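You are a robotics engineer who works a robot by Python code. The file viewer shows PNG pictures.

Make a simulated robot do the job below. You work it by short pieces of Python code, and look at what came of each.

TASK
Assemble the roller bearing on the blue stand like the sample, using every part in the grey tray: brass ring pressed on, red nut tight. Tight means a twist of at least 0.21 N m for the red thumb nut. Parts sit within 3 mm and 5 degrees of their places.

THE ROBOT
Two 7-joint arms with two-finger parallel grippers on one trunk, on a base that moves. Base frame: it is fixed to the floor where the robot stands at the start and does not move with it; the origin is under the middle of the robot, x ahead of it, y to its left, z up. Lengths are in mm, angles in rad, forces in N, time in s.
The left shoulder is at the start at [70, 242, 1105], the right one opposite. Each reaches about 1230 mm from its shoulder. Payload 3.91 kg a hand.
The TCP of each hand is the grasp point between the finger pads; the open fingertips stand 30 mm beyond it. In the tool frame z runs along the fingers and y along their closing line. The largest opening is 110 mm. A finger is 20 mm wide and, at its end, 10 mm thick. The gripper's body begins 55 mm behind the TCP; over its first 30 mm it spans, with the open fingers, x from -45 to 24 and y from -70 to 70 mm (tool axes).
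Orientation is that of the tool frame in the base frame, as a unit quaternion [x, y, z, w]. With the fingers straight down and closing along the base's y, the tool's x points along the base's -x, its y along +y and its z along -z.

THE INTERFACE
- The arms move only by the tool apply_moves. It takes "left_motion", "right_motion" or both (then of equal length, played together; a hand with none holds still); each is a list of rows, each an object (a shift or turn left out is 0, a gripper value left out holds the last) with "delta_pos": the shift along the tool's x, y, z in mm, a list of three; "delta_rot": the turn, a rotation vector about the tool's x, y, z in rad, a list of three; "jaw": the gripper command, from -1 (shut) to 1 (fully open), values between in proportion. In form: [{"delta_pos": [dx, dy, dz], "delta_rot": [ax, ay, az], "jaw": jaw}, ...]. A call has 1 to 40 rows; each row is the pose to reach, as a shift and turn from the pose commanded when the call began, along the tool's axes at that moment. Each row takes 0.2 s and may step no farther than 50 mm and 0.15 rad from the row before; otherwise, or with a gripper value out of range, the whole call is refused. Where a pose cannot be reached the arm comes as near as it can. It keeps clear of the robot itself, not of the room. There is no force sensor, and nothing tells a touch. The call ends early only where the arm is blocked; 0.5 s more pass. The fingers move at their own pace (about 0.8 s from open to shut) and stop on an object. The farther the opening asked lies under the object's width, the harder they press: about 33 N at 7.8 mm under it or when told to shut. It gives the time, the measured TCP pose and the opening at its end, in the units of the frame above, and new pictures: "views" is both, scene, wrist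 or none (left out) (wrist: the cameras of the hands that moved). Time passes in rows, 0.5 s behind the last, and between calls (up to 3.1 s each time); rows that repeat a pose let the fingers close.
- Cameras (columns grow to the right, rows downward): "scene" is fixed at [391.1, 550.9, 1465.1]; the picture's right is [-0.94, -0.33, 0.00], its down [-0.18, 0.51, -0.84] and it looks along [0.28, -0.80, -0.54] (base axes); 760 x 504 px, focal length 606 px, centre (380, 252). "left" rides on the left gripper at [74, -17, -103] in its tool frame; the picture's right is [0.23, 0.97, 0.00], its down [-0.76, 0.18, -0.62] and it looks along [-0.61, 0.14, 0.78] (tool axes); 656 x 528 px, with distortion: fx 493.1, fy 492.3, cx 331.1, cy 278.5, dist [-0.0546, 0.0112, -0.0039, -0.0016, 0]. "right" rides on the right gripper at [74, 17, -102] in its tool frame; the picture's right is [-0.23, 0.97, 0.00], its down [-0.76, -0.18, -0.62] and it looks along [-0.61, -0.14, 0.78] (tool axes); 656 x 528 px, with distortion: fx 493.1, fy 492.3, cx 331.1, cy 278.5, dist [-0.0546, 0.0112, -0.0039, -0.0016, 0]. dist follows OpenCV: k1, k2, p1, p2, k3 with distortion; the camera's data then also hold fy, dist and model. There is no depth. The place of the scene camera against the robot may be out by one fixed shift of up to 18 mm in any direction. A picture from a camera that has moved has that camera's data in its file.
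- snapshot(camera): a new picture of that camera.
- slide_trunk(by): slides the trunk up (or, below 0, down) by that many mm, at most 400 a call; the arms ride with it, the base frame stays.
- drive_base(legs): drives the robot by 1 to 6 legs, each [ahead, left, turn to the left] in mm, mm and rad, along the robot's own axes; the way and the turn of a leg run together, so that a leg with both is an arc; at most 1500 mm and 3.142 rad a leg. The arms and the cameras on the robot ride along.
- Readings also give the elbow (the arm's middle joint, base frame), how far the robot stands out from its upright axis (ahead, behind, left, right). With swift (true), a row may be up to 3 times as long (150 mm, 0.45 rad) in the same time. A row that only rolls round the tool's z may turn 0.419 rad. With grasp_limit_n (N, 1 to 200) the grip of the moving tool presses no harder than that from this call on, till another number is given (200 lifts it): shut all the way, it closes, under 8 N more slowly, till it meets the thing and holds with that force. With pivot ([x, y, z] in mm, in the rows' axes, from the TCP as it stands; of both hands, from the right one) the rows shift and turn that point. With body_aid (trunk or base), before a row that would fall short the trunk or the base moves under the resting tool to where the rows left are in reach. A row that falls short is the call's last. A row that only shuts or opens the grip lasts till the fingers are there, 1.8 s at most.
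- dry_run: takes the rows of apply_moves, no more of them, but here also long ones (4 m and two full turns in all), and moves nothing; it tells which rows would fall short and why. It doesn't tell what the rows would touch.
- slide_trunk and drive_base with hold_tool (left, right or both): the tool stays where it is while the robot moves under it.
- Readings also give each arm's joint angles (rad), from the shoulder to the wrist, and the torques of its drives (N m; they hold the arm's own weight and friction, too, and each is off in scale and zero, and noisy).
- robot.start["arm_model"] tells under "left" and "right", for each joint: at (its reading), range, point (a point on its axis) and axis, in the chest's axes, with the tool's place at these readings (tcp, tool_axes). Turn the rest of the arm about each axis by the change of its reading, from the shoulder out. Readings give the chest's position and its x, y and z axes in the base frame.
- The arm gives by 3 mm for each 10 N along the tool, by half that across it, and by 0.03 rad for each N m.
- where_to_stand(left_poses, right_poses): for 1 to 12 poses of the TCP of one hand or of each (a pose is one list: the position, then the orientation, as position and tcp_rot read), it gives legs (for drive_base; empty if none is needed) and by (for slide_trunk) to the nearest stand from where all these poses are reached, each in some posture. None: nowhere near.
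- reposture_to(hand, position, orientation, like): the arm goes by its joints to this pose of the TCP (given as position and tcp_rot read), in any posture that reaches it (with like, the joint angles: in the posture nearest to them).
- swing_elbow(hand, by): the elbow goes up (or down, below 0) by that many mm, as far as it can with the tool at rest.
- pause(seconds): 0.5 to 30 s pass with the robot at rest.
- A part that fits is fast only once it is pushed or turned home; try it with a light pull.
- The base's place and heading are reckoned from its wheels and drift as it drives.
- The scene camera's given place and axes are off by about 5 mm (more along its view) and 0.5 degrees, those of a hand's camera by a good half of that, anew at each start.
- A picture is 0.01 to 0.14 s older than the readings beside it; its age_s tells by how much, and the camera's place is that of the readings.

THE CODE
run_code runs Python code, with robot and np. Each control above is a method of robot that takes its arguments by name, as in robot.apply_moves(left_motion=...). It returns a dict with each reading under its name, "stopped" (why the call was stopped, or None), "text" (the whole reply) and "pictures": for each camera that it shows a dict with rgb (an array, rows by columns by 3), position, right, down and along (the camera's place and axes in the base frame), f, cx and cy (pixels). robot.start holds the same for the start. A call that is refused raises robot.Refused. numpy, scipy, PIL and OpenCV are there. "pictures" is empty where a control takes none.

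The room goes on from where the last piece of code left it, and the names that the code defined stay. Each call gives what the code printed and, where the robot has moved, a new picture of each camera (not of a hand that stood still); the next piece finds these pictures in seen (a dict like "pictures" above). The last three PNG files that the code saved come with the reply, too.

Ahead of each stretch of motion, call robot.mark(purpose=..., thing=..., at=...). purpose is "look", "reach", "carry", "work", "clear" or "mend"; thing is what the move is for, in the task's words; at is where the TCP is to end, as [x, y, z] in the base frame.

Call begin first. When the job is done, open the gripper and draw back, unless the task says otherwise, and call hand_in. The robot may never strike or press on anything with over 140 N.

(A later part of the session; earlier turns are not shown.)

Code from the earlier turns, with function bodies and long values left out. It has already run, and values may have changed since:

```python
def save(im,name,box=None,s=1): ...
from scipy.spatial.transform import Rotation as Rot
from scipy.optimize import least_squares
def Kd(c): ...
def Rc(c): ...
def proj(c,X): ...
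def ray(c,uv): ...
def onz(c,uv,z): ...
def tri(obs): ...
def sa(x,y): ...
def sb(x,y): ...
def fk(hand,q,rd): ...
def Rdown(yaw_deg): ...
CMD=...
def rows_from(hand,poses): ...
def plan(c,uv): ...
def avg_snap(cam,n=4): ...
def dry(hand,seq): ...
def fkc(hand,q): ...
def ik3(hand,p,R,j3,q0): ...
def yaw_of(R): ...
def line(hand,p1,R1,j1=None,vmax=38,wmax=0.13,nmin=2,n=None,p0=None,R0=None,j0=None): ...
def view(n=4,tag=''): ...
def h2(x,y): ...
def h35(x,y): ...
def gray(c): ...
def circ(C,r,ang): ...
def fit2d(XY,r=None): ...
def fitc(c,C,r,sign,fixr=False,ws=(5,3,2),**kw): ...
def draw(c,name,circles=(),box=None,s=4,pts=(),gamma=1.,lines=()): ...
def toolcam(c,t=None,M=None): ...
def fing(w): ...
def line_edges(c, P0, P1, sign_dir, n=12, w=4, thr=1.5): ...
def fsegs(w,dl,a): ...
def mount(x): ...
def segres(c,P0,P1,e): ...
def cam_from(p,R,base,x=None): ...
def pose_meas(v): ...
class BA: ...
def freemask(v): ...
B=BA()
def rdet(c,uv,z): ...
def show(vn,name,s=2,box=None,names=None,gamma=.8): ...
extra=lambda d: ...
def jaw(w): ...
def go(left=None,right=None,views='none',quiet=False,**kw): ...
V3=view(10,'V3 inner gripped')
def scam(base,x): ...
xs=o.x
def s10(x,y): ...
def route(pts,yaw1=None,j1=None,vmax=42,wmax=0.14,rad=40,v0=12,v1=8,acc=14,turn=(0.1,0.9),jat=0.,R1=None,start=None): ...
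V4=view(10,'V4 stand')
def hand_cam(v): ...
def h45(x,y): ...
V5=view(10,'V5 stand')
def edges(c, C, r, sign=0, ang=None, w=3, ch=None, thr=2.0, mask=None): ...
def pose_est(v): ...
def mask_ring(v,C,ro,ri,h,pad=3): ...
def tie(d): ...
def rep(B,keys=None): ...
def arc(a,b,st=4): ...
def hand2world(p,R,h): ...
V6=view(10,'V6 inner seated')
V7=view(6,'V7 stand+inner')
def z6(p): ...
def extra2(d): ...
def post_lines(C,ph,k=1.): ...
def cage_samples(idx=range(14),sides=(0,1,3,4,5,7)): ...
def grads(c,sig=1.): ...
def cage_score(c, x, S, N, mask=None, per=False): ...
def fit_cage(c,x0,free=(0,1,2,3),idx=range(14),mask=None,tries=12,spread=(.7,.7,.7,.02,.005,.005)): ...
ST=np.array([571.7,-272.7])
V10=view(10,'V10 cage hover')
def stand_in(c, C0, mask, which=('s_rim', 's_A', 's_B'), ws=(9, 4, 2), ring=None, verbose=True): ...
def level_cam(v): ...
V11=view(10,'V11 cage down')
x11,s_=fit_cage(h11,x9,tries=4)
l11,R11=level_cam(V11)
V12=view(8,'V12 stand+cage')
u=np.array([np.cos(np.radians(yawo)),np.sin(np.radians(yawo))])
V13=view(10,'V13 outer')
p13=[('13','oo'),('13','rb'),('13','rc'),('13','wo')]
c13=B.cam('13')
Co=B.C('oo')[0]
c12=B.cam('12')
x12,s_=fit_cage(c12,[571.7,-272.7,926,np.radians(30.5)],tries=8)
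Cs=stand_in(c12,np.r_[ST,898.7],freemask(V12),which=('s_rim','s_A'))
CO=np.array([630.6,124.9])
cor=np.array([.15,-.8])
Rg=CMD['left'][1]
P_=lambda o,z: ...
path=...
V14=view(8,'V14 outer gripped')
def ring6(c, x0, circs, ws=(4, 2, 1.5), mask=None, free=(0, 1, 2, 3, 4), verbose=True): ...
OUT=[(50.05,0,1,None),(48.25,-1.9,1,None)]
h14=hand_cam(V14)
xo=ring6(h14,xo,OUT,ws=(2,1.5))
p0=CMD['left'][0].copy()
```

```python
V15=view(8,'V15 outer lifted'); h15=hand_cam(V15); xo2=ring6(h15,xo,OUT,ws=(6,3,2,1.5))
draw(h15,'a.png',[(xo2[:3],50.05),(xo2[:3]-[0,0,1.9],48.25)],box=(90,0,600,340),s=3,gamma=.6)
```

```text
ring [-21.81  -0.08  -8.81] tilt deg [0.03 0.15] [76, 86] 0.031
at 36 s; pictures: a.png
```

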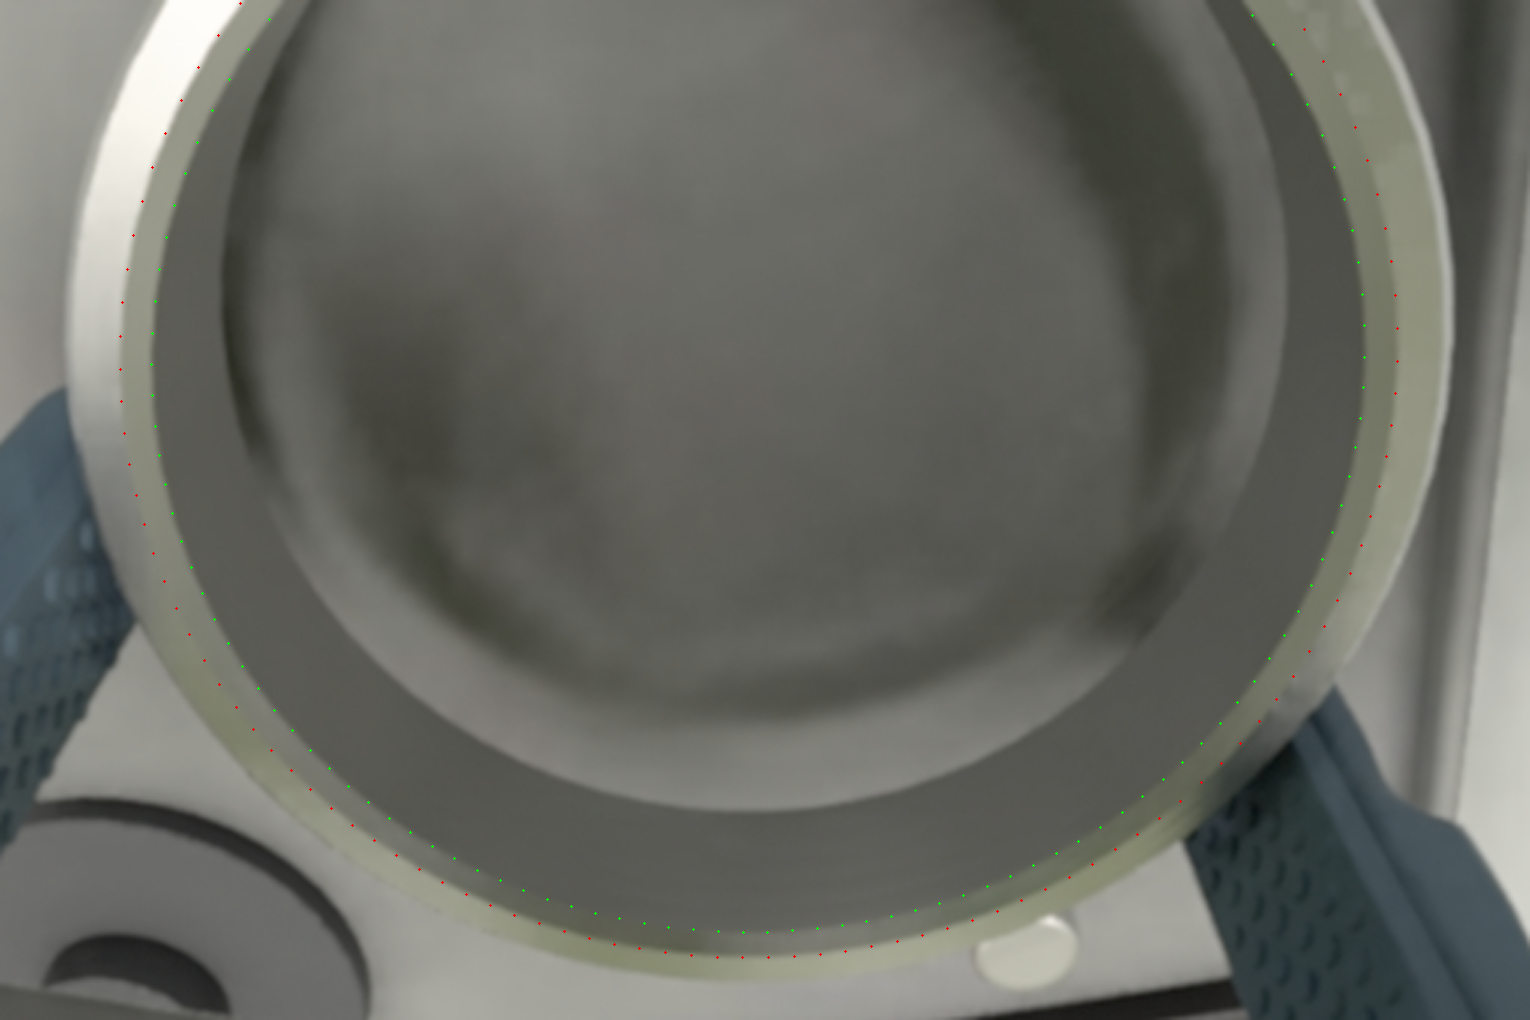

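```python
ST=np.array([572.1,-272.6]); xy=ST+u*21.8; p0=CMD['left'][0]
path=route([[p0[0],p0[1],985],[xy[0],xy[1],1022],[xy[0],xy[1],963]],vmax=40,rad=28,v0=10,v1=5,acc=9)
print(np.array([p[0] for p in path]).round(0).tolist())
r=go(path)
```

```text
[[648.0, 112.0, 947.0], [647.0, 111.0, 966.0], [645.0, 92.0, 984.0], [639.0, 56.0, 990.0], [634.0, 17.0, 994.0], [628.0, -22.0, 998.0], [622.0, -61.0, 1001.0], [617.0, -100.0, 1005.0], [611.0, -139.0, 1008.0], [605.0, -179.0, 1012.0], [600.0, -218.0, 1016.0], [594.0, -257.0, 1019.0], [590.0, -282.0, 1004.0], [590.0, -285.0, 982.0], [590.0, -285.0, 968.0], [590.0, -285.0, 963.0]]
t 40.5 pos [588.6, -283.9, 963.5] err [-1.36  1.2   0.5 ] rot err mrad [2.5 1.3 3.4] w 105.1 
  q [1.649, 0.024, -1.546, 1.735, 1.644, -1.585, 1.101] tq [50.03, 1.01, 21.1, 0.55, 0.25, -0.02, -0.04] elb [608.5, 217.5, 1152.3]
at 41 s; pictures: scene, left
```

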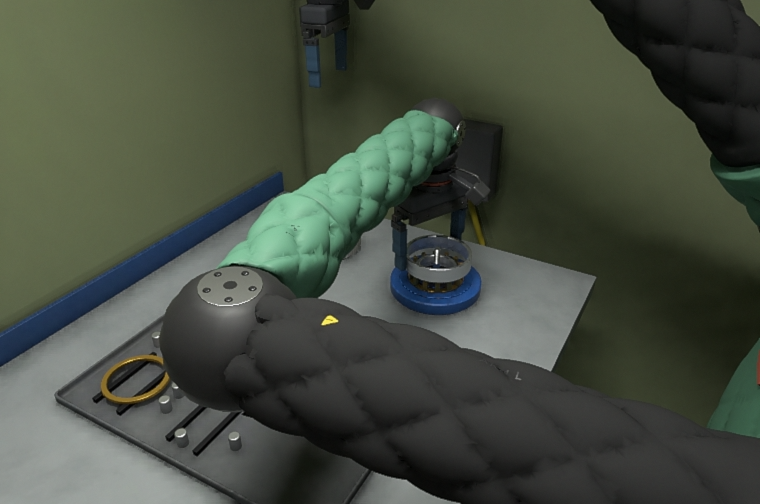

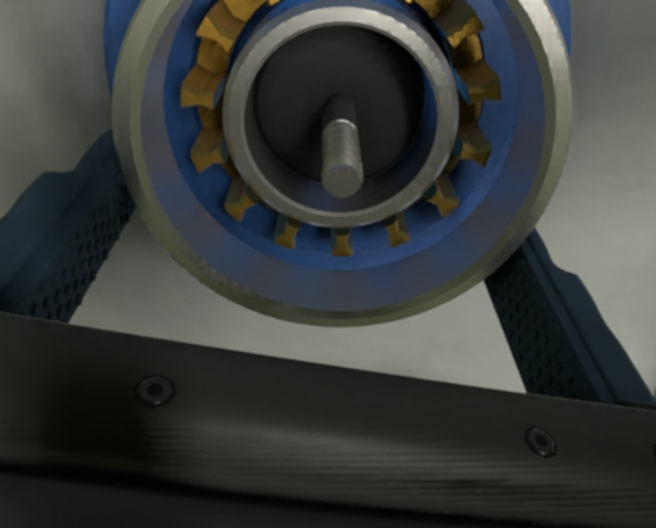

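```python
V16=view(10,'V16 outer hover'); h16=hand_cam(V16); xo3=ring6(h16,xo2,OUT,ws=(3,2,1.5),free=(0,1,2))
l16,R16=level_cam(V16); p16=pose_est(V16)[0]; Co=hand2world(np.zeros(3),R16,xo3[:3]); print('outer',Co,'pose',p16,V16['p'],pose_meas(V16)[2])
draw(l16,'a.png',[(np.r_[ST,927.5]-p16,32),(np.r_[ST,927.5]-p16,28.2)],box=(90,0,600,340),s=3,gamma=.6)
```

```text
ring [-21.84  -0.11  -8.77] tilt deg [0.03 0.15] [50, 54] 0.019
outer [-17.99  12.42  -8.7 ] pose [ 588.79 -284.16  962.99] [ 588.6 -283.9  963.5] [ 587.82 -283.47  962.46]
at 41 s; pictures: a.png
```

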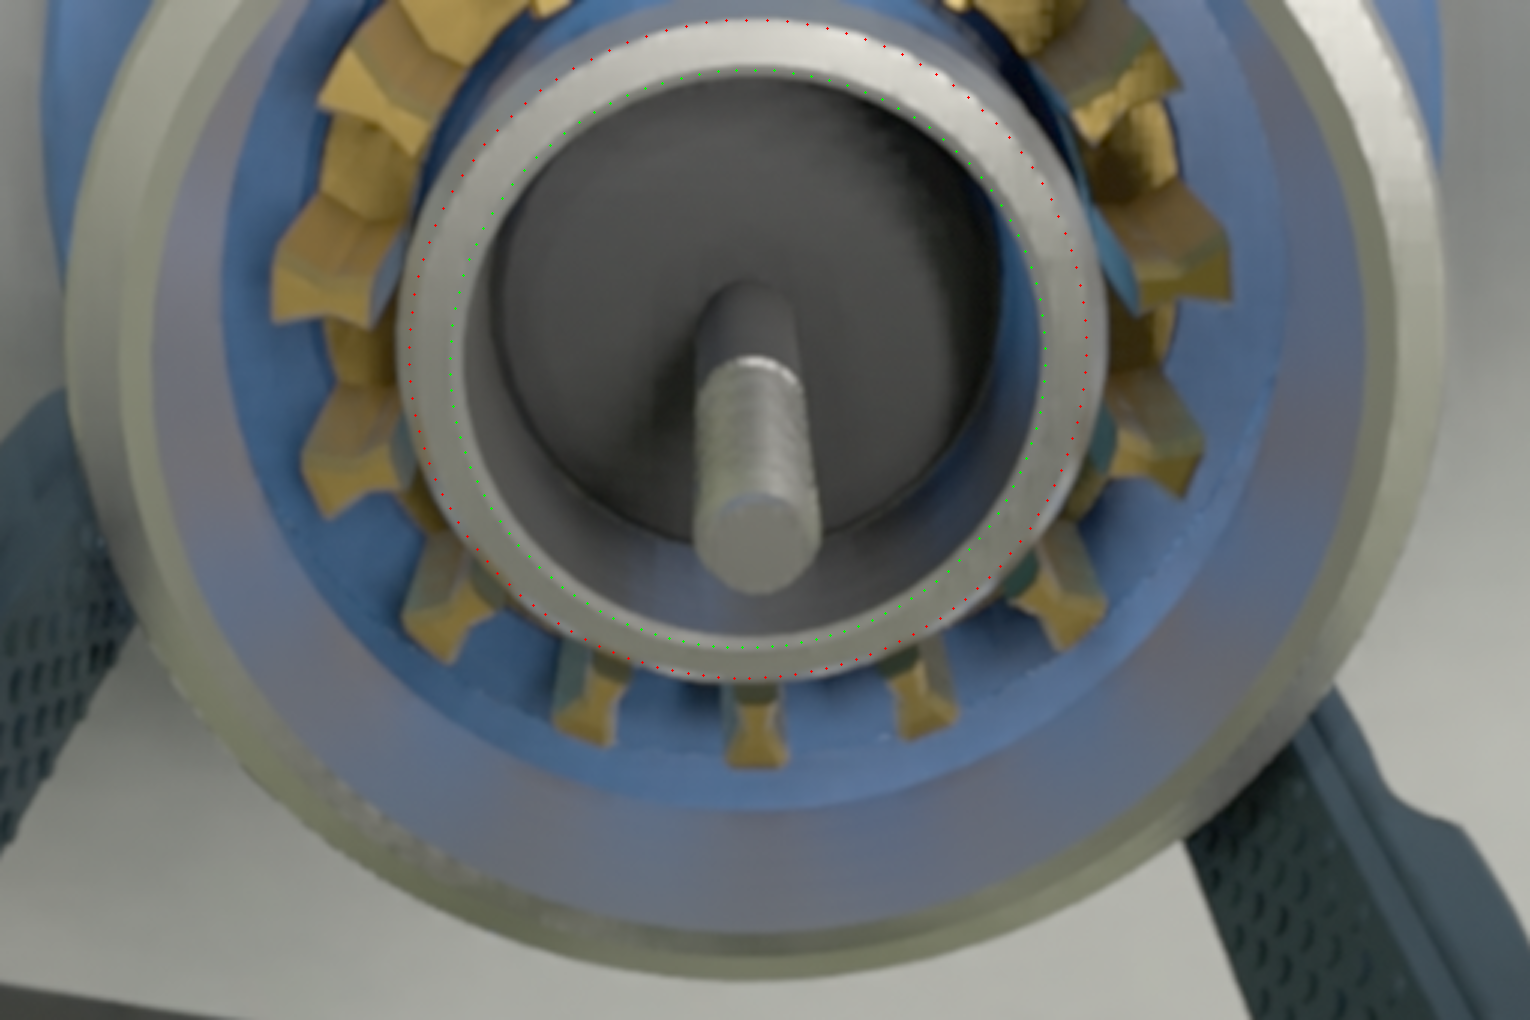

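```python
x16,s_=fit_cage(l16,np.r_[np.r_[ST,925.5]-p16,np.radians(30.4)],tries=6); print(x16,np.degrees(x16[3]),s_,'cage-outer',x16[:3]-Co)
Ci=np.r_[x16[:2],x16[2]+2]
for r_,dz,sg in ((32,0,-1),(28.1,0,1),(27.3,-.7,1),(33.8,-1.9,-1)):
    print(r_,fitc(l16,Ci+[0,0,dz],r_,sg,ws=(2,1.5),thr=1.5))
for nm,l,x in (('11',l11,np.r_[hand2world(np.zeros(3),R11,x11[:3])]),('12',c12,x12)):
    Ci=np.r_[x[:2],x[2]+2]; print(nm,Ci)
    for r_,dz,sg in ((27.3,-.7,1),(33.8,-1.9,-1)):
        print('  ',r_,fitc(l,Ci+[0,0,dz],r_,sg,ws=(2,1.5),thr=1.5))
```

```text
[-16.02  11.86 -38.05   0.53] 30.600709869799473 0.669843314495107 cage-outer [  1.97  -0.57 -29.35]
32 (array([-15.91,  11.89, -36.05]), np.float64(32.48858561736237), 95, 0.11409371861532946)
28.1 (array([-16.77,  12.01, -36.05]), np.float64(27.42870850685969), 120, 0.022156858579361227)
27.3 (array([-16.51,  11.92, -36.75]), np.float64(27.569224194740897), 120, 0.022214561063792715)
33.8 (array([-16.34,  11.91, -37.95]), np.float64(34.01206836448557), 109, 0.04781451875707887)
11 [ -0.6    1.28 -12.99]
   27.3 (array([ -0.82,   1.39, -13.69]), np.float64(27.275971015821263), 111, 0.016681311215553052)
   33.8 (array([ -0.62,   1.2 , -14.89]), np.float64(33.65441526180761), 112, 0.03650741570295324)
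12 [ 572.47 -272.43  926.88]
   27.3 (array([ 572.25, -272.29,  926.18]), np.float64(27.526067293031154), 120, 0.018482440796654842)
   33.8 (array([ 572.35, -272.35,  924.98]), np.float64(33.973232353737025), 115, 0.061232319005085856)
at 41 s; pictures: none, as the robot has not moved
```

```python
p0=CMD['left'][0].copy(); Rg=CMD['left'][1]; d=np.array([1.5,-.55,0])
r=go([(p0+d*a+[0,0,-z],Rg,None) for a,z in ((.9,2),(1,7),(1,14),(1,20),(1,24.5),(1,27))])
```

```text
t 42.0 pos [589.7, -284.9, 937.3] err [-1.76  0.75  1.3 ] rot err mrad [ 2.5  1.3 -0.4] w 105.1 
  q [1.623, 0.021, -1.569, 1.731, 1.613, -1.567, 1.1] tq [48.96, 0.95, 21.33, 1.07, 0.18, 0.13, 0.0] elb [609.2, 216.2, 1138.4]
at 42 s; pictures: scene, left
```

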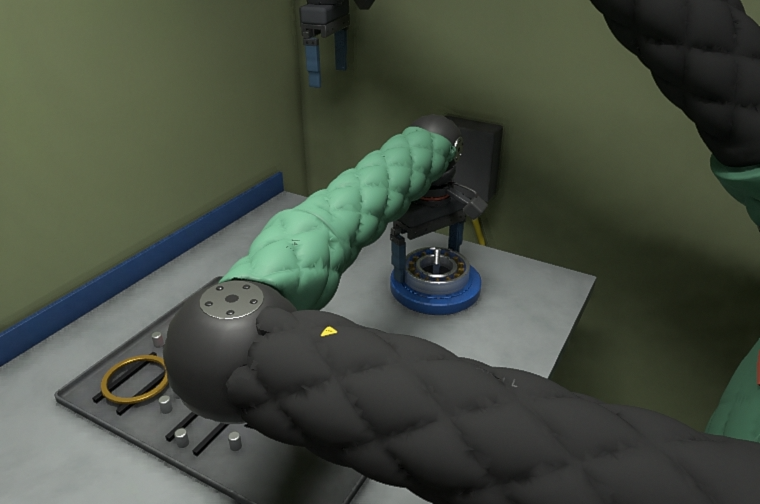

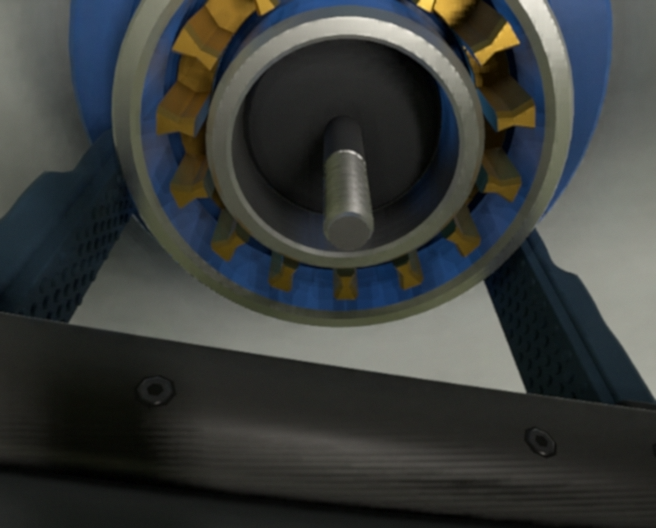

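```python
INN=[(27.4,-.7,1,None),(33.8,-1.9,-1,None)]
V17=view(10,'V17 outer down'); l17,R17=level_cam(V17); p17=pose_est(V17)[0]
xo=ring6(l17,np.r_[Co,0,0],OUT,ws=(3,2,1.5),free=(0,1,2))
xi=ring6(l17,np.r_[Co,0,0],INN[:1],ws=(6,3,1.5),free=(0,1,2))
xi2=ring6(l17,np.r_[xi[:2],xo[2],0,0],INN[:1],ws=(4,2),free=(0,1))
print(fitc(l17,np.r_[xi[:2],xo[2]-.7],27.4,1,ws=(3,2,1.5)))
x17,s_=fit_cage(l17,np.r_[xi[:2],xi[2]-2,np.radians(30.4)],tries=6); print(x17,np.degrees(x17[3]),s_)
print('inner-outer',xi[:3]-xo[:3],'pose',p17)
draw(l17,'a.png',box=(90,0,600,340),s=3,gamma=.6)
S7,_=avg_snap('scene',8); draw(scam(S7,xs),'b.png',box=(385,225,490,320),s=10,gamma=.7)
```

```text
ring [-18.02  12.56  -8.81] tilt deg [0. 0.] [53, 83] 0.032
  ring [-18.76  13.4   -9.98] tilt deg [0. 0.] [120] 0.013
  ring [-19.58  13.82  -8.81] tilt deg [0. 0.] [98] 0.142
(array([-19.28,  13.56,  -9.51]), np.float64(27.11287164113582), 120, 0.013840309302333154)
[-18.3   13.41 -11.88   0.53] 30.59708763578918 0.6887455128196825
inner-outer [-0.74  0.84 -1.17] pose [ 590.77 -285.44  936.74]
at 42 s; pictures: a.png, b.png
```

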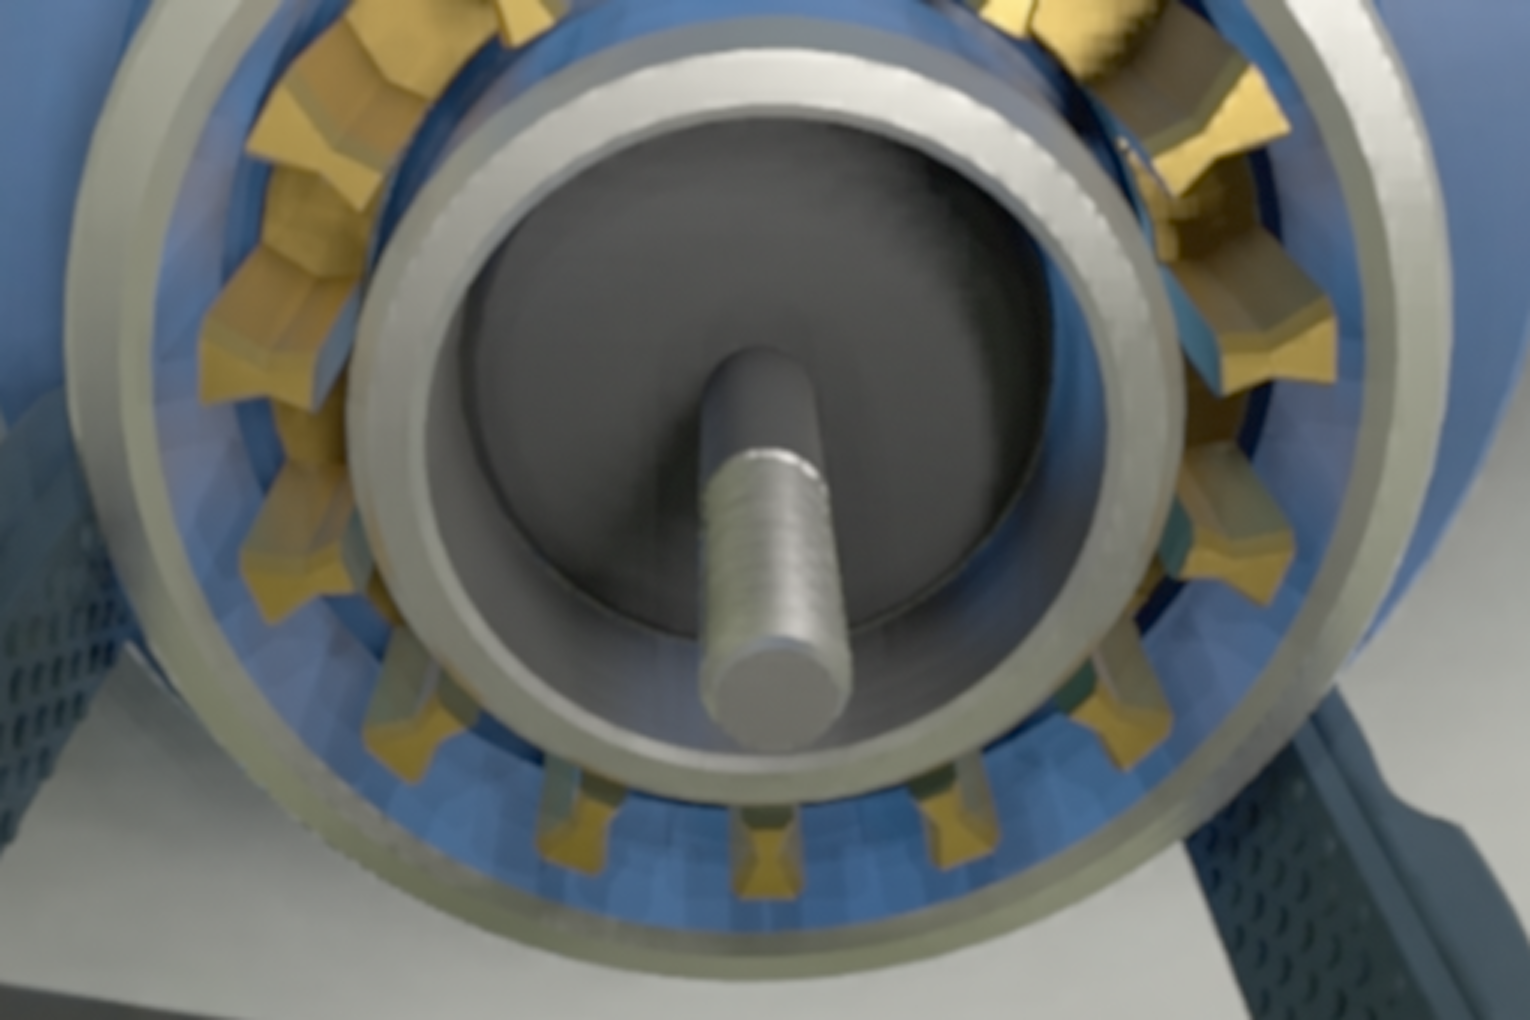

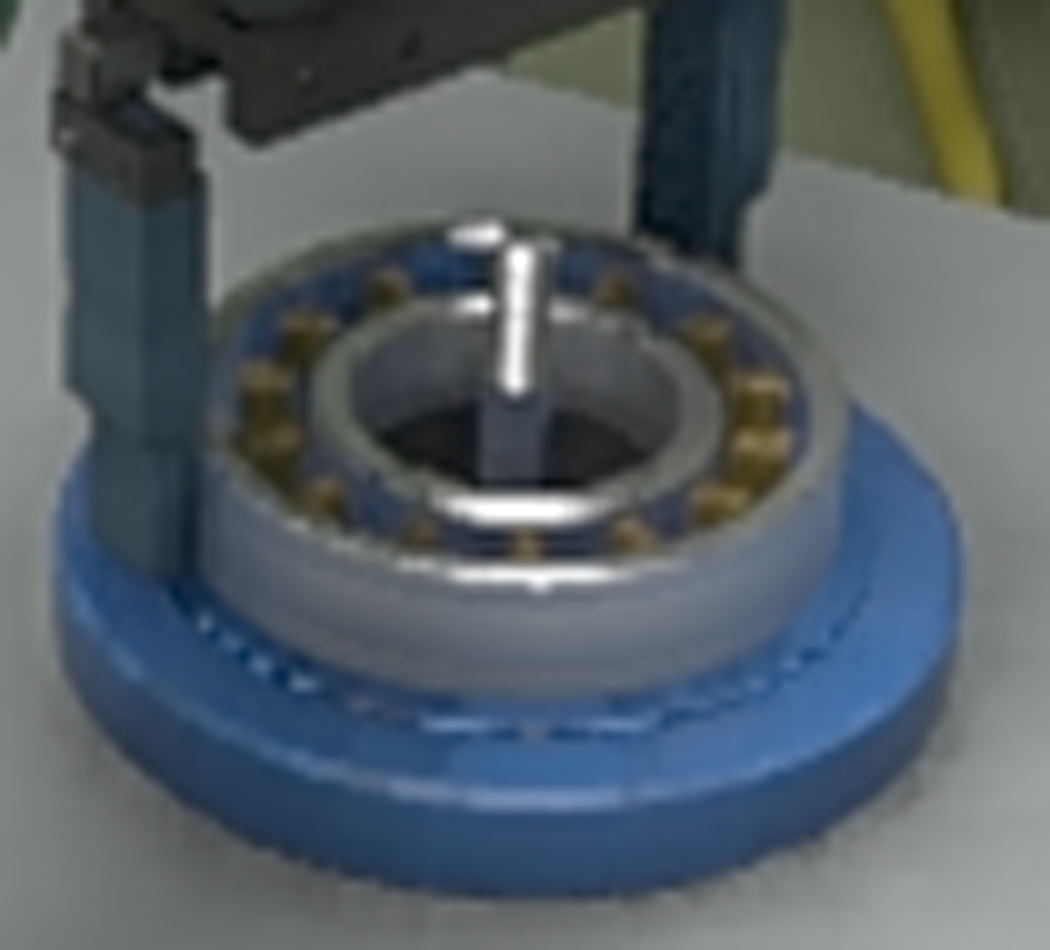

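```python
c2=B.cam('2'); c1=B.cam('1')
for z in (906.0,):
    print(fitc(c2,[594.8,9.2,z-.7],27.4,1,ws=(3,2,1.5)))
    print(fitc(c2,[630.5,125,z],50.05,1,ws=(2,1.5),ang=arc(-120,20,2)),fitc(c2,[630.5,125,z-1.9],48.25,1,ws=(2,1.5),ang=arc(-120,20,2)))
for nm,v in (('3',V3),('4',V4),('5',V5),('6',V6)):
    x=ring6(hand_cam(v),[1.7,0,-14.3,0,0],INN[:1],ws=(4,2,1.5),free=(0,1,2)); print(nm,x[2]+pose_est(v)[0][2])
for nm,v in (('7',V7),('10',V10),('11',V11),('12',V12),('16',V16),('17',V17)):
    l,R=level_cam(v); p=pose_est(v)[0]; x=ring6(l,np.r_[np.r_[ST,927.5]-p,0,0],INN[:1],ws=(8,4,2,1.5),free=(0,1,2),verbose=False); print(nm,x[:3]+p,x[:3]+v['cmd'][0])
print(ring6(hand_cam(V14),xo3,OUT,free=(0,1,2),verbose=False)[2]+pose_est(V14)[0][2])
for v in (V14,V15,V16,V17): print(v['rd']['left_joint torques'])
```

```text
(array([595.36,   9.63, 905.3 ]), np.float64(27.969950632503103), 114, 0.11177496239776197)
(array([630.67, 125.  , 906.  ]), np.float64(50.07234303286497), 44, 0.011875246856934751) (array([630.56, 125.39, 904.1 ]), np.float64(48.7077750243512), 38, 0.01956117254887957)
  ring [  1.81   0.09 -14.62] tilt deg [0. 0.] [120] 0.018
3 906.6890912222294
  ring [  1.69   0.07 -14.3 ] tilt deg [0. 0.] [57] 0.022
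4 1000.3753872270925
  ring [  1.76   0.1  -14.38] tilt deg [0. 0.] [72] 0.02
5 944.615546867309
  ring [  1.8    0.11 -14.6 ] tilt deg [0. 0.] [97] 0.022
6 928.1937919511088
7 [ 572.06 -272.49  929.11] [ 572.47 -271.68  929.77]
10 [ 571.86 -271.6   926.84] [ 573.03 -271.16  927.57]
11 [ 572.38 -271.73  927.12] [ 573.19 -271.6   926.19]
12 [ 572.02 -272.04  927.65] [ 573.03 -271.79  927.27]
16 [ 571.96 -272.14  927.78] [ 573.13 -273.08  927.79]
17 [ 572.01 -272.04  926.76] [ 572.7  -272.25  926.02]
907.6090619632008
[42.38, 0.23, 17.88, 1.34, 0.3, 0.03, -0.05]
[44.65, 0.02, 19.87, 0.65, -0.01, 0.14, 0.01]
[50.03, 1.01, 21.1, 0.55, 0.25, -0.02, -0.04]
[48.96, 0.95, 21.33, 1.07, 0.18, 0.13, 0.0]
at 42 s; pictures: none, as the robot has not moved
```

```python
p0=CMD['left'][0].copy(); Rg=CMD['left'][1]
r=go([(p0+[-1.1,.95,.2],Rg,None)])
```

```text
t 42.5 pos [589.2, -284.4, 937.5] err [-1.16  0.3   1.3 ] rot err mrad [ 1.9 -0.6 -0.4] w 105.1 
  q [1.623, 0.023, -1.569, 1.733, 1.613, -1.567, 1.101] tq [50.45, 2.06, 21.56, 1.17, 0.13, -0.01, 0.01] elb [609.2, 216.2, 1138.4]
at 43 s; pictures: scene
```

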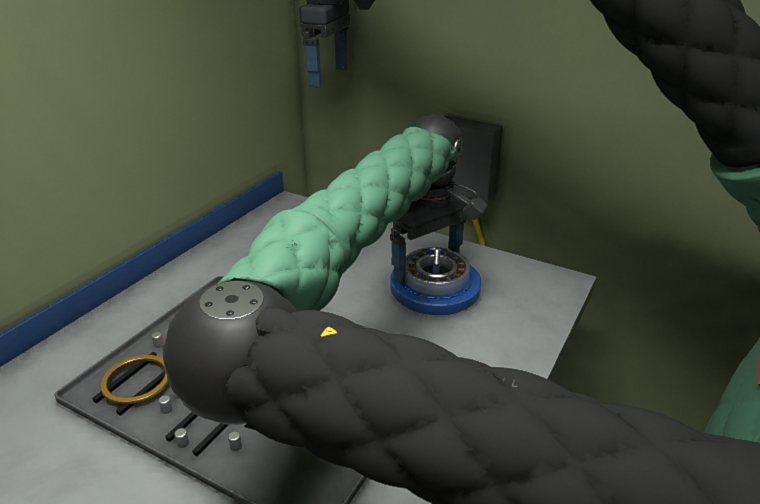

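```python
V18=view(10,'V18 outer down2'); l18,R18=level_cam(V18)
xo=ring6(l18,xo,OUT,ws=(3,2,1.5),free=(0,1,2))
xi=ring6(l18,xi,INN[:1],ws=(8,3,1.5),free=(0,1,2))
Ci,ri,_,_=fitc(l18,np.r_[xi[:2],xo[2]-.7],27.2,1,ws=(4,2,1.5)); print(Ci,ri,'same level: inner-outer',Ci[:2]-xo[:2],'free',xi[:3]-xo[:3])
```

```text
ring [-18.01  12.51  -8.82] tilt deg [0. 0.] [56, 78] 0.032
  ring [-18.44  13.09  -9.63] tilt deg [0. 0.] [120] 0.018
[-18.8   13.21  -9.52] 27.200443327035085 same level: inner-outer [-0.79  0.7 ] free [-0.43  0.58 -0.81]
at 43 s; pictures: none, as the robot has not moved
```

```python
p0=CMD['left'][0].copy()
r=go([(p0+[-.75,.7,-.3],Rg,None)])
V19=view(8,'V19 outer down3'); l19,R19=level_cam(V19)
xo=ring6(l19,xo,OUT,ws=(3,2,1.5),free=(0,1,2))
xi=ring6(l19,xi,INN[:1],ws=(8,3,1.5),free=(0,1,2))
Ci,ri,_,_=fitc(l19,np.r_[xi[:2],xo[2]-.7],27.2,1,ws=(4,2,1.5)); print(Ci,ri,'same level: inner-outer',Ci[:2]-xo[:2],'free',xi[:3]-xo[:3])
```

```text
t 43.0 pos [588.9, -283.3, 936.1] err [-0.71  0.7   0.2 ] rot err mrad [ 0.   0.  -0.4] w 105.1 
  q [1.621, 0.024, -1.569, 1.735, 1.613, -1.566, 1.101] tq [48.31, 1.46, 20.13, 1.26, 0.11, -0.08, 0.02] elb [611.0, 217.7, 1134.9]
  ring [-18.    12.5   -8.81] tilt deg [0. 0.] [53, 84] 0.029
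  ring [-18.96  12.84  -7.93] tilt deg [0. 0.] [89] 0.075
[-18.63  12.63  -9.51] 27.585924169433287 same level: inner-outer [-0.63  0.13] free [-0.96  0.33  0.88]
at 43 s; pictures: scene
```

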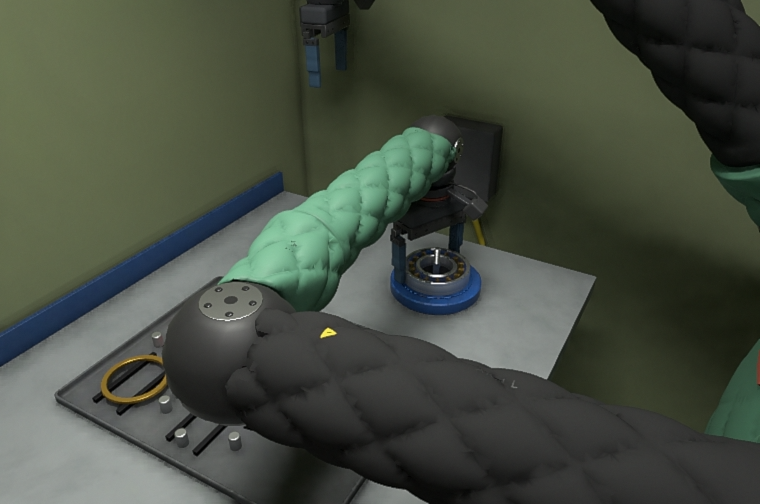

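```python
V19=view(8,'V19 outer down3'); l19,R19=level_cam(V19)
xo=ring6(l19,xo,OUT,ws=(3,2,1.5),free=(0,1,2))
xi=ring6(l19,np.r_[xo[:2],xo[2]-.5,0,0],INN[:1],ws=(5,3,2,1.5),free=(0,1,2))
Ci,ri,n_,e_=fitc(l19,np.r_[xi[:2],xo[2]-.7],27.3,1,ws=(3,2,1.5)); print(Ci,ri,n_,e_,'same level: inner-outer',Ci[:2]-xo[:2],'free',xi[:3]-xo[:3])
x19,s_=fit_cage(l19,np.r_[xi[:2],xi[2]-2,np.radians(30.5)],tries=6); print(x19,np.degrees(x19[3]),s_)
draw(l19,'a.png',[(xi[:3]-[0,0,.7],27.4),(xo[:3]-[0,0,1.9],48.25)],box=(90,0,600,340),s=3,gamma=.6)
```

```text
ring [-18.    12.51  -8.81] tilt deg [0. 0.] [53, 84] 0.032
  ring [-17.93  12.24  -9.5 ] tilt deg [0. 0.] [120] 0.019
[-18.24  12.35  -9.51] 27.229214241362527 120 0.019907711667190853 same level: inner-outer [-0.24 -0.16] free [ 0.07 -0.26 -0.69]
[-17.53  12.31 -11.28   0.53] 30.580421679544575 0.6945930553822689
at 43 s; pictures: a.png
```

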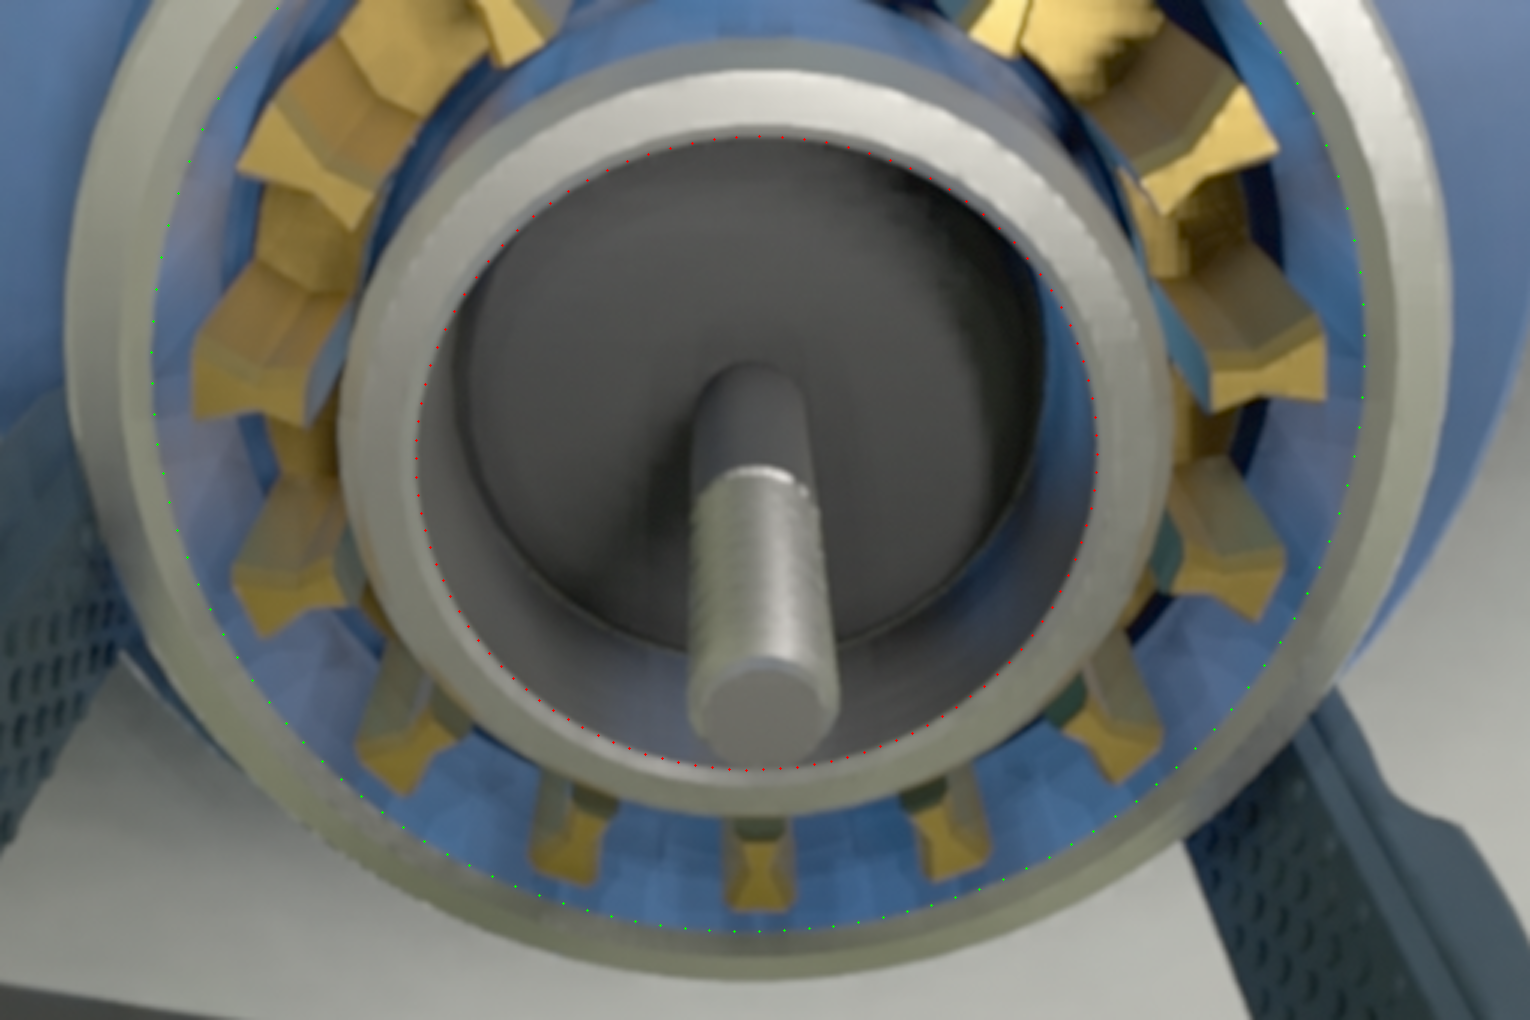

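```python
p0=CMD['left'][0].copy(); Rg=CMD['left'][1]; U=np.r_[u,0]
robot.mark(purpose='clear',thing='outer ring',at=(p0+U*6+[0,0,60]).tolist())
r=go([(p0,Rg,1.),(p0+U*3+[0,0,2],Rg,1.),(p0+U*6+[0,0,12],Rg,1.),(p0+U*6+[0,0,32],Rg,1.),(p0+U*4+[0,0,52],Rg,1.),(p0+U*2+[0,0,62],Rg,1.)])
V20=view(8,'V20 rings+cage')
robot.mark(purpose='reach',thing='roller',at=[555.5,-96.5,926])
r=go(route([[570,-170,1002],[555.5,-96.5,950]],yaw1=-90,j1=jaw(26),jat=50,vmax=40,rad=60,v0=14))
```

```text
t 44.8 pos [590.4, -285.3, 998.0] err [-0.85 -0.15  0.1 ] rot err mrad [0.6 1.9 1.5] w 109.9 
  q [1.686, 0.021, -1.511, 1.719, 1.686, -1.613, 1.094] tq [46.91, 2.01, 19.11, -0.83, 0.16, 0.03, -0.01] elb [606.3, 217.5, 1173.1]
t 47.7 pos [553.0, -96.5, 948.0] err [-2.5  0.  -2. ] rot err mrad [1.4 1.4 1.4] w 25.9 
  q [1.604, 0.368, -1.515, 2.101, 1.623, -1.614, 0.166] tq [45.03, 1.11, 17.89, 0.91, 0.09, 0.15, 0.1] elb [587.6, 402.2, 1122.8]
at 48 s; pictures: scene, left
```

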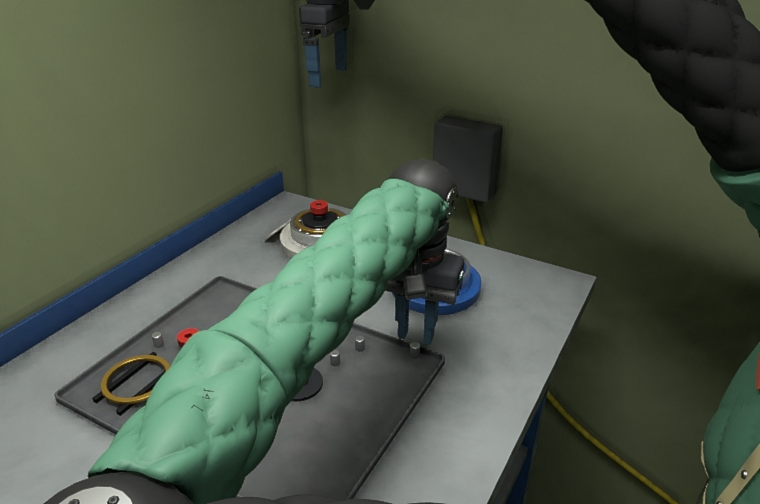

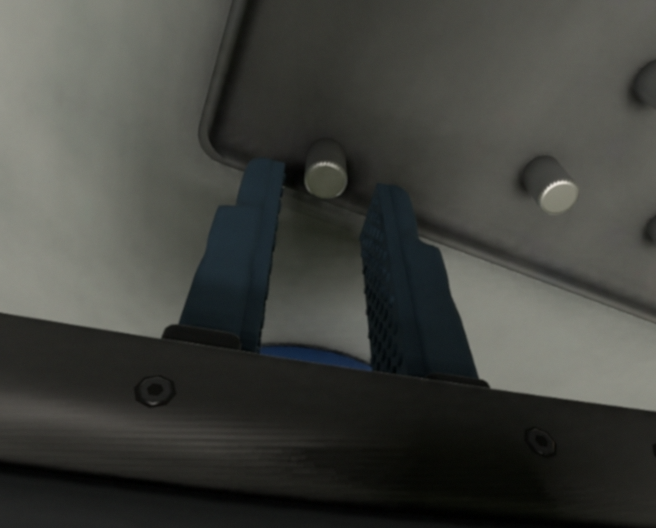

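```python
V21=view(8,'V21 roller n'); l21,R21=level_cam(V21); p21=pose_est(V21)[0]
print(p21,CMD['left'][0],fitc(l21,np.array([555.5,-96.5,901.6])-p21,6.3,-1,ws=(12,5,2)))
l20,R20=level_cam(V20); p20=pose_est(V20)[0]
xo=ring6(l20,np.r_[np.array([572,-272,927.6])-p20,0,0],OUT,ws=(5,3,2,1.5),free=(0,1,2))
xi=ring6(l20,xo,INN[:1],ws=(4,3,2,1.5),free=(0,1,2)); x20,s_=fit_cage(l20,np.r_[xi[:2],xi[2]-2,np.radians(30.5)],tries=6); print(x20,np.degrees(x20[3]),s_,p20)
draw(l20,'a.png',[(xi[:3]-[0,0,.7],27.4),(xo[:3]-[0,0,1.9],48.25)],box=(130,0,560,260),s=3.5,gamma=.6)
draw(l21,'b.png',box=(240,100,420,300),s=7,gamma=.6)
```

```text
[554.25 -96.46 948.58] [555.5 -96.5 950. ] (array([  0.78,  -1.91, -46.98]), np.float64(6.938486053256127), 118, 0.17092027450275493)
  ring [-18.58  14.04 -69.18] tilt deg [0. 0.] [44, 81] 0.023
  ring [-18.17  13.69 -70.21] tilt deg [0. 0.] [103] 0.02
[-17.6   13.71 -72.58   0.54] 30.685147862079805 0.6162482683011998 [ 590.77 -285.37  998.08]
at 48 s; pictures: a.png, b.png
```

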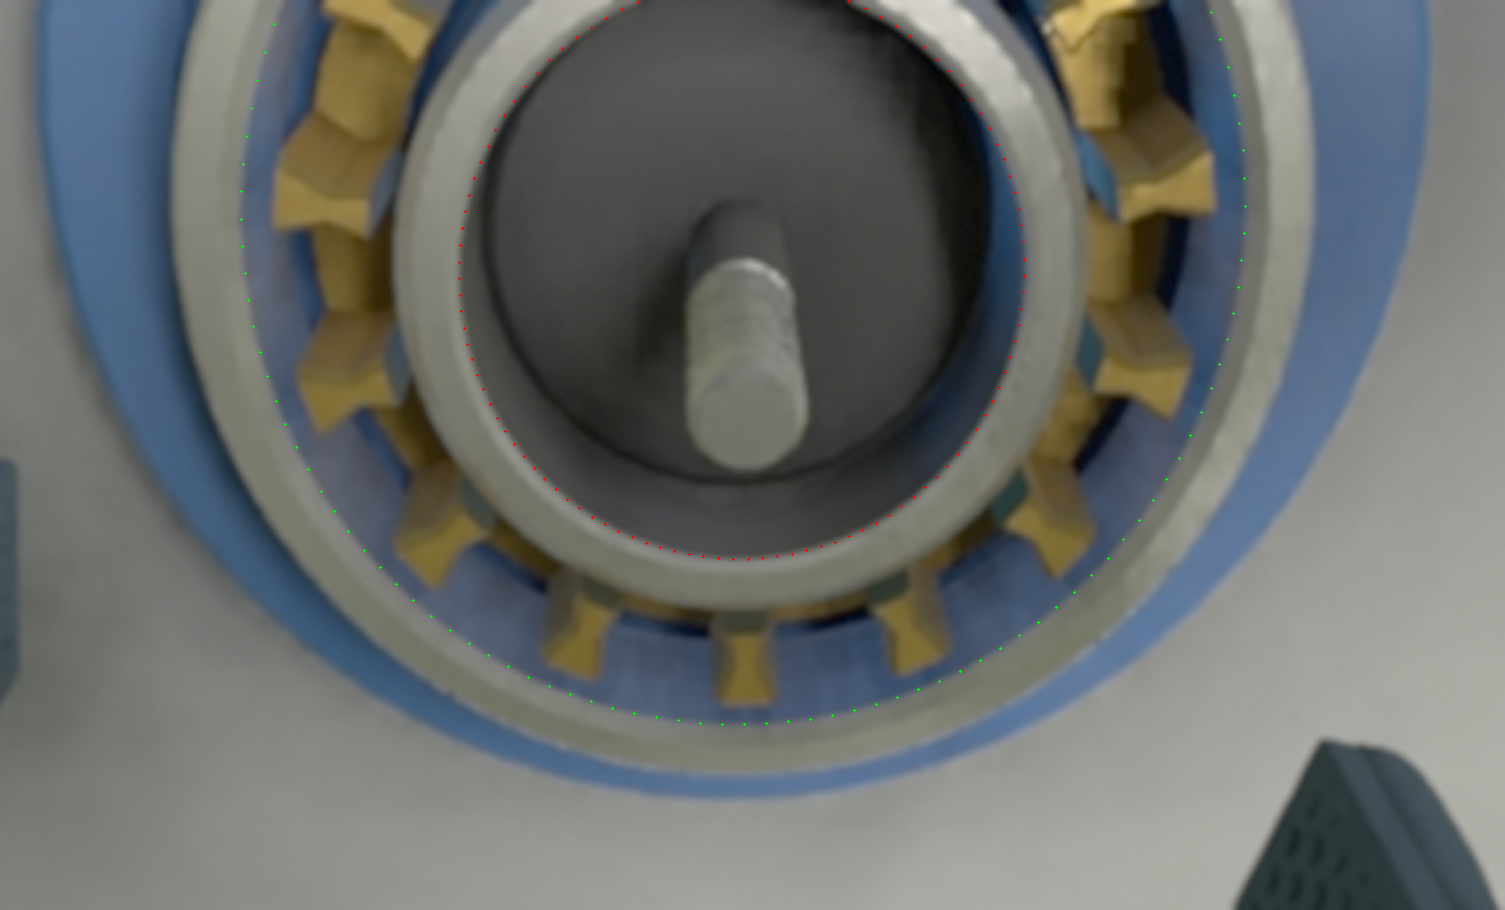

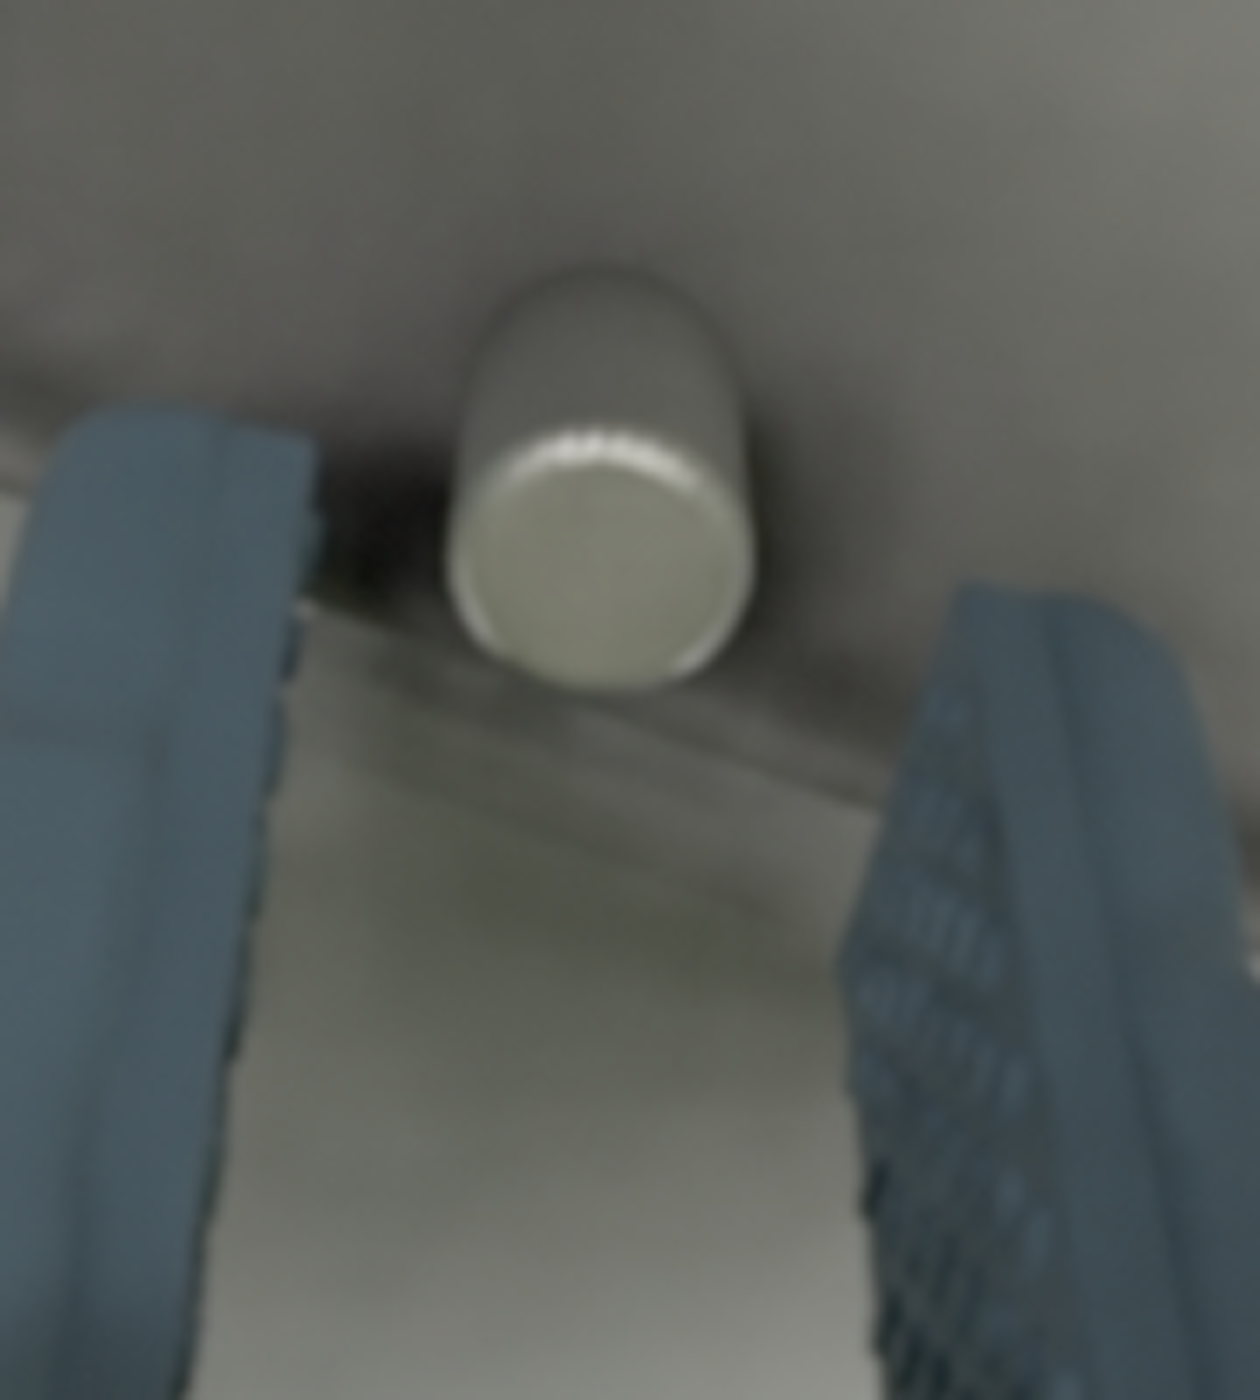

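```python
print(fitc(l21,np.array([634.8,-85.6,901.6])-p21,6.5,-1,ws=(8,4,2))[0]+p21)
p0=CMD['left'][0].copy(); Rg=CMD['left'][1]; d=np.array([.8,-2.2,0])
path=[(p0+d*a+[0,0,-z],Rg,None) for a,z in ((.7,6),(1,15),(1,21),(1,23.3))]
path+=[(path[-1][0],Rg,None),(path[-1][0],Rg,jaw(9))]
r=go(path)
```

```text
[634.21 -85.81 901.6 ]
t 49.9 pos [555.1, -97.8, 926.4] err [-1.2  0.9 -0.3] rot err mrad [4.2 4.2 1.4] w 12.8 
  q [1.58, 0.365, -1.538, 2.096, 1.59, -1.602, 0.164] tq [45.58, -0.22, 18.69, 1.14, 0.1, 0.11, 0.03] elb [590.3, 401.3, 1106.8]
at 50 s; pictures: scene, left
```

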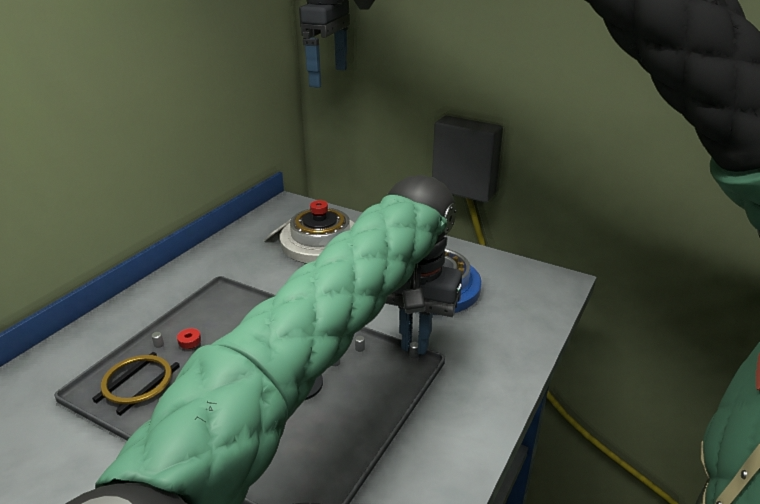

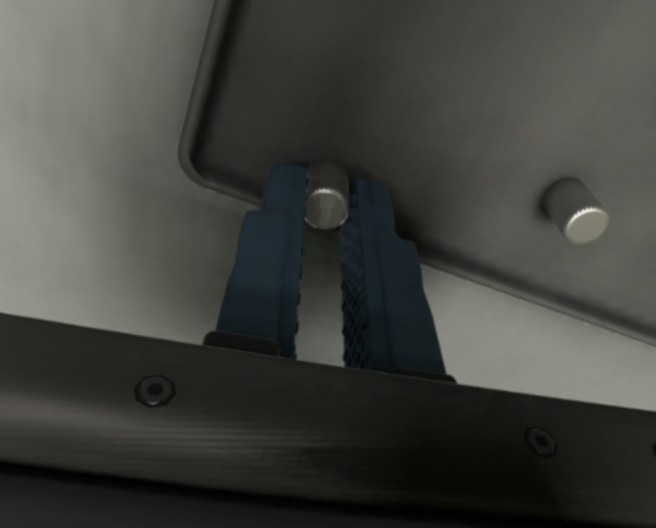

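```python
V22=view(10,'V22 roller n gripped'); h22=hand_cam(V22); print(pose_est(V22)[0])
Cr=np.array([0,0,-24.])
draw(h22,'a.png',[(Cr,6.2),(Cr-[0,0,.9],7.05),(Cr-[0,0,18.2],7.05)],box=(255,140,395,290),s=9,gamma=.6)
draw(h22,'b.png',box=(255,140,395,290),s=9,gamma=.6)
```

```text
[555.54 -98.42 926.46]
at 50 s; pictures: a.png, b.png
```

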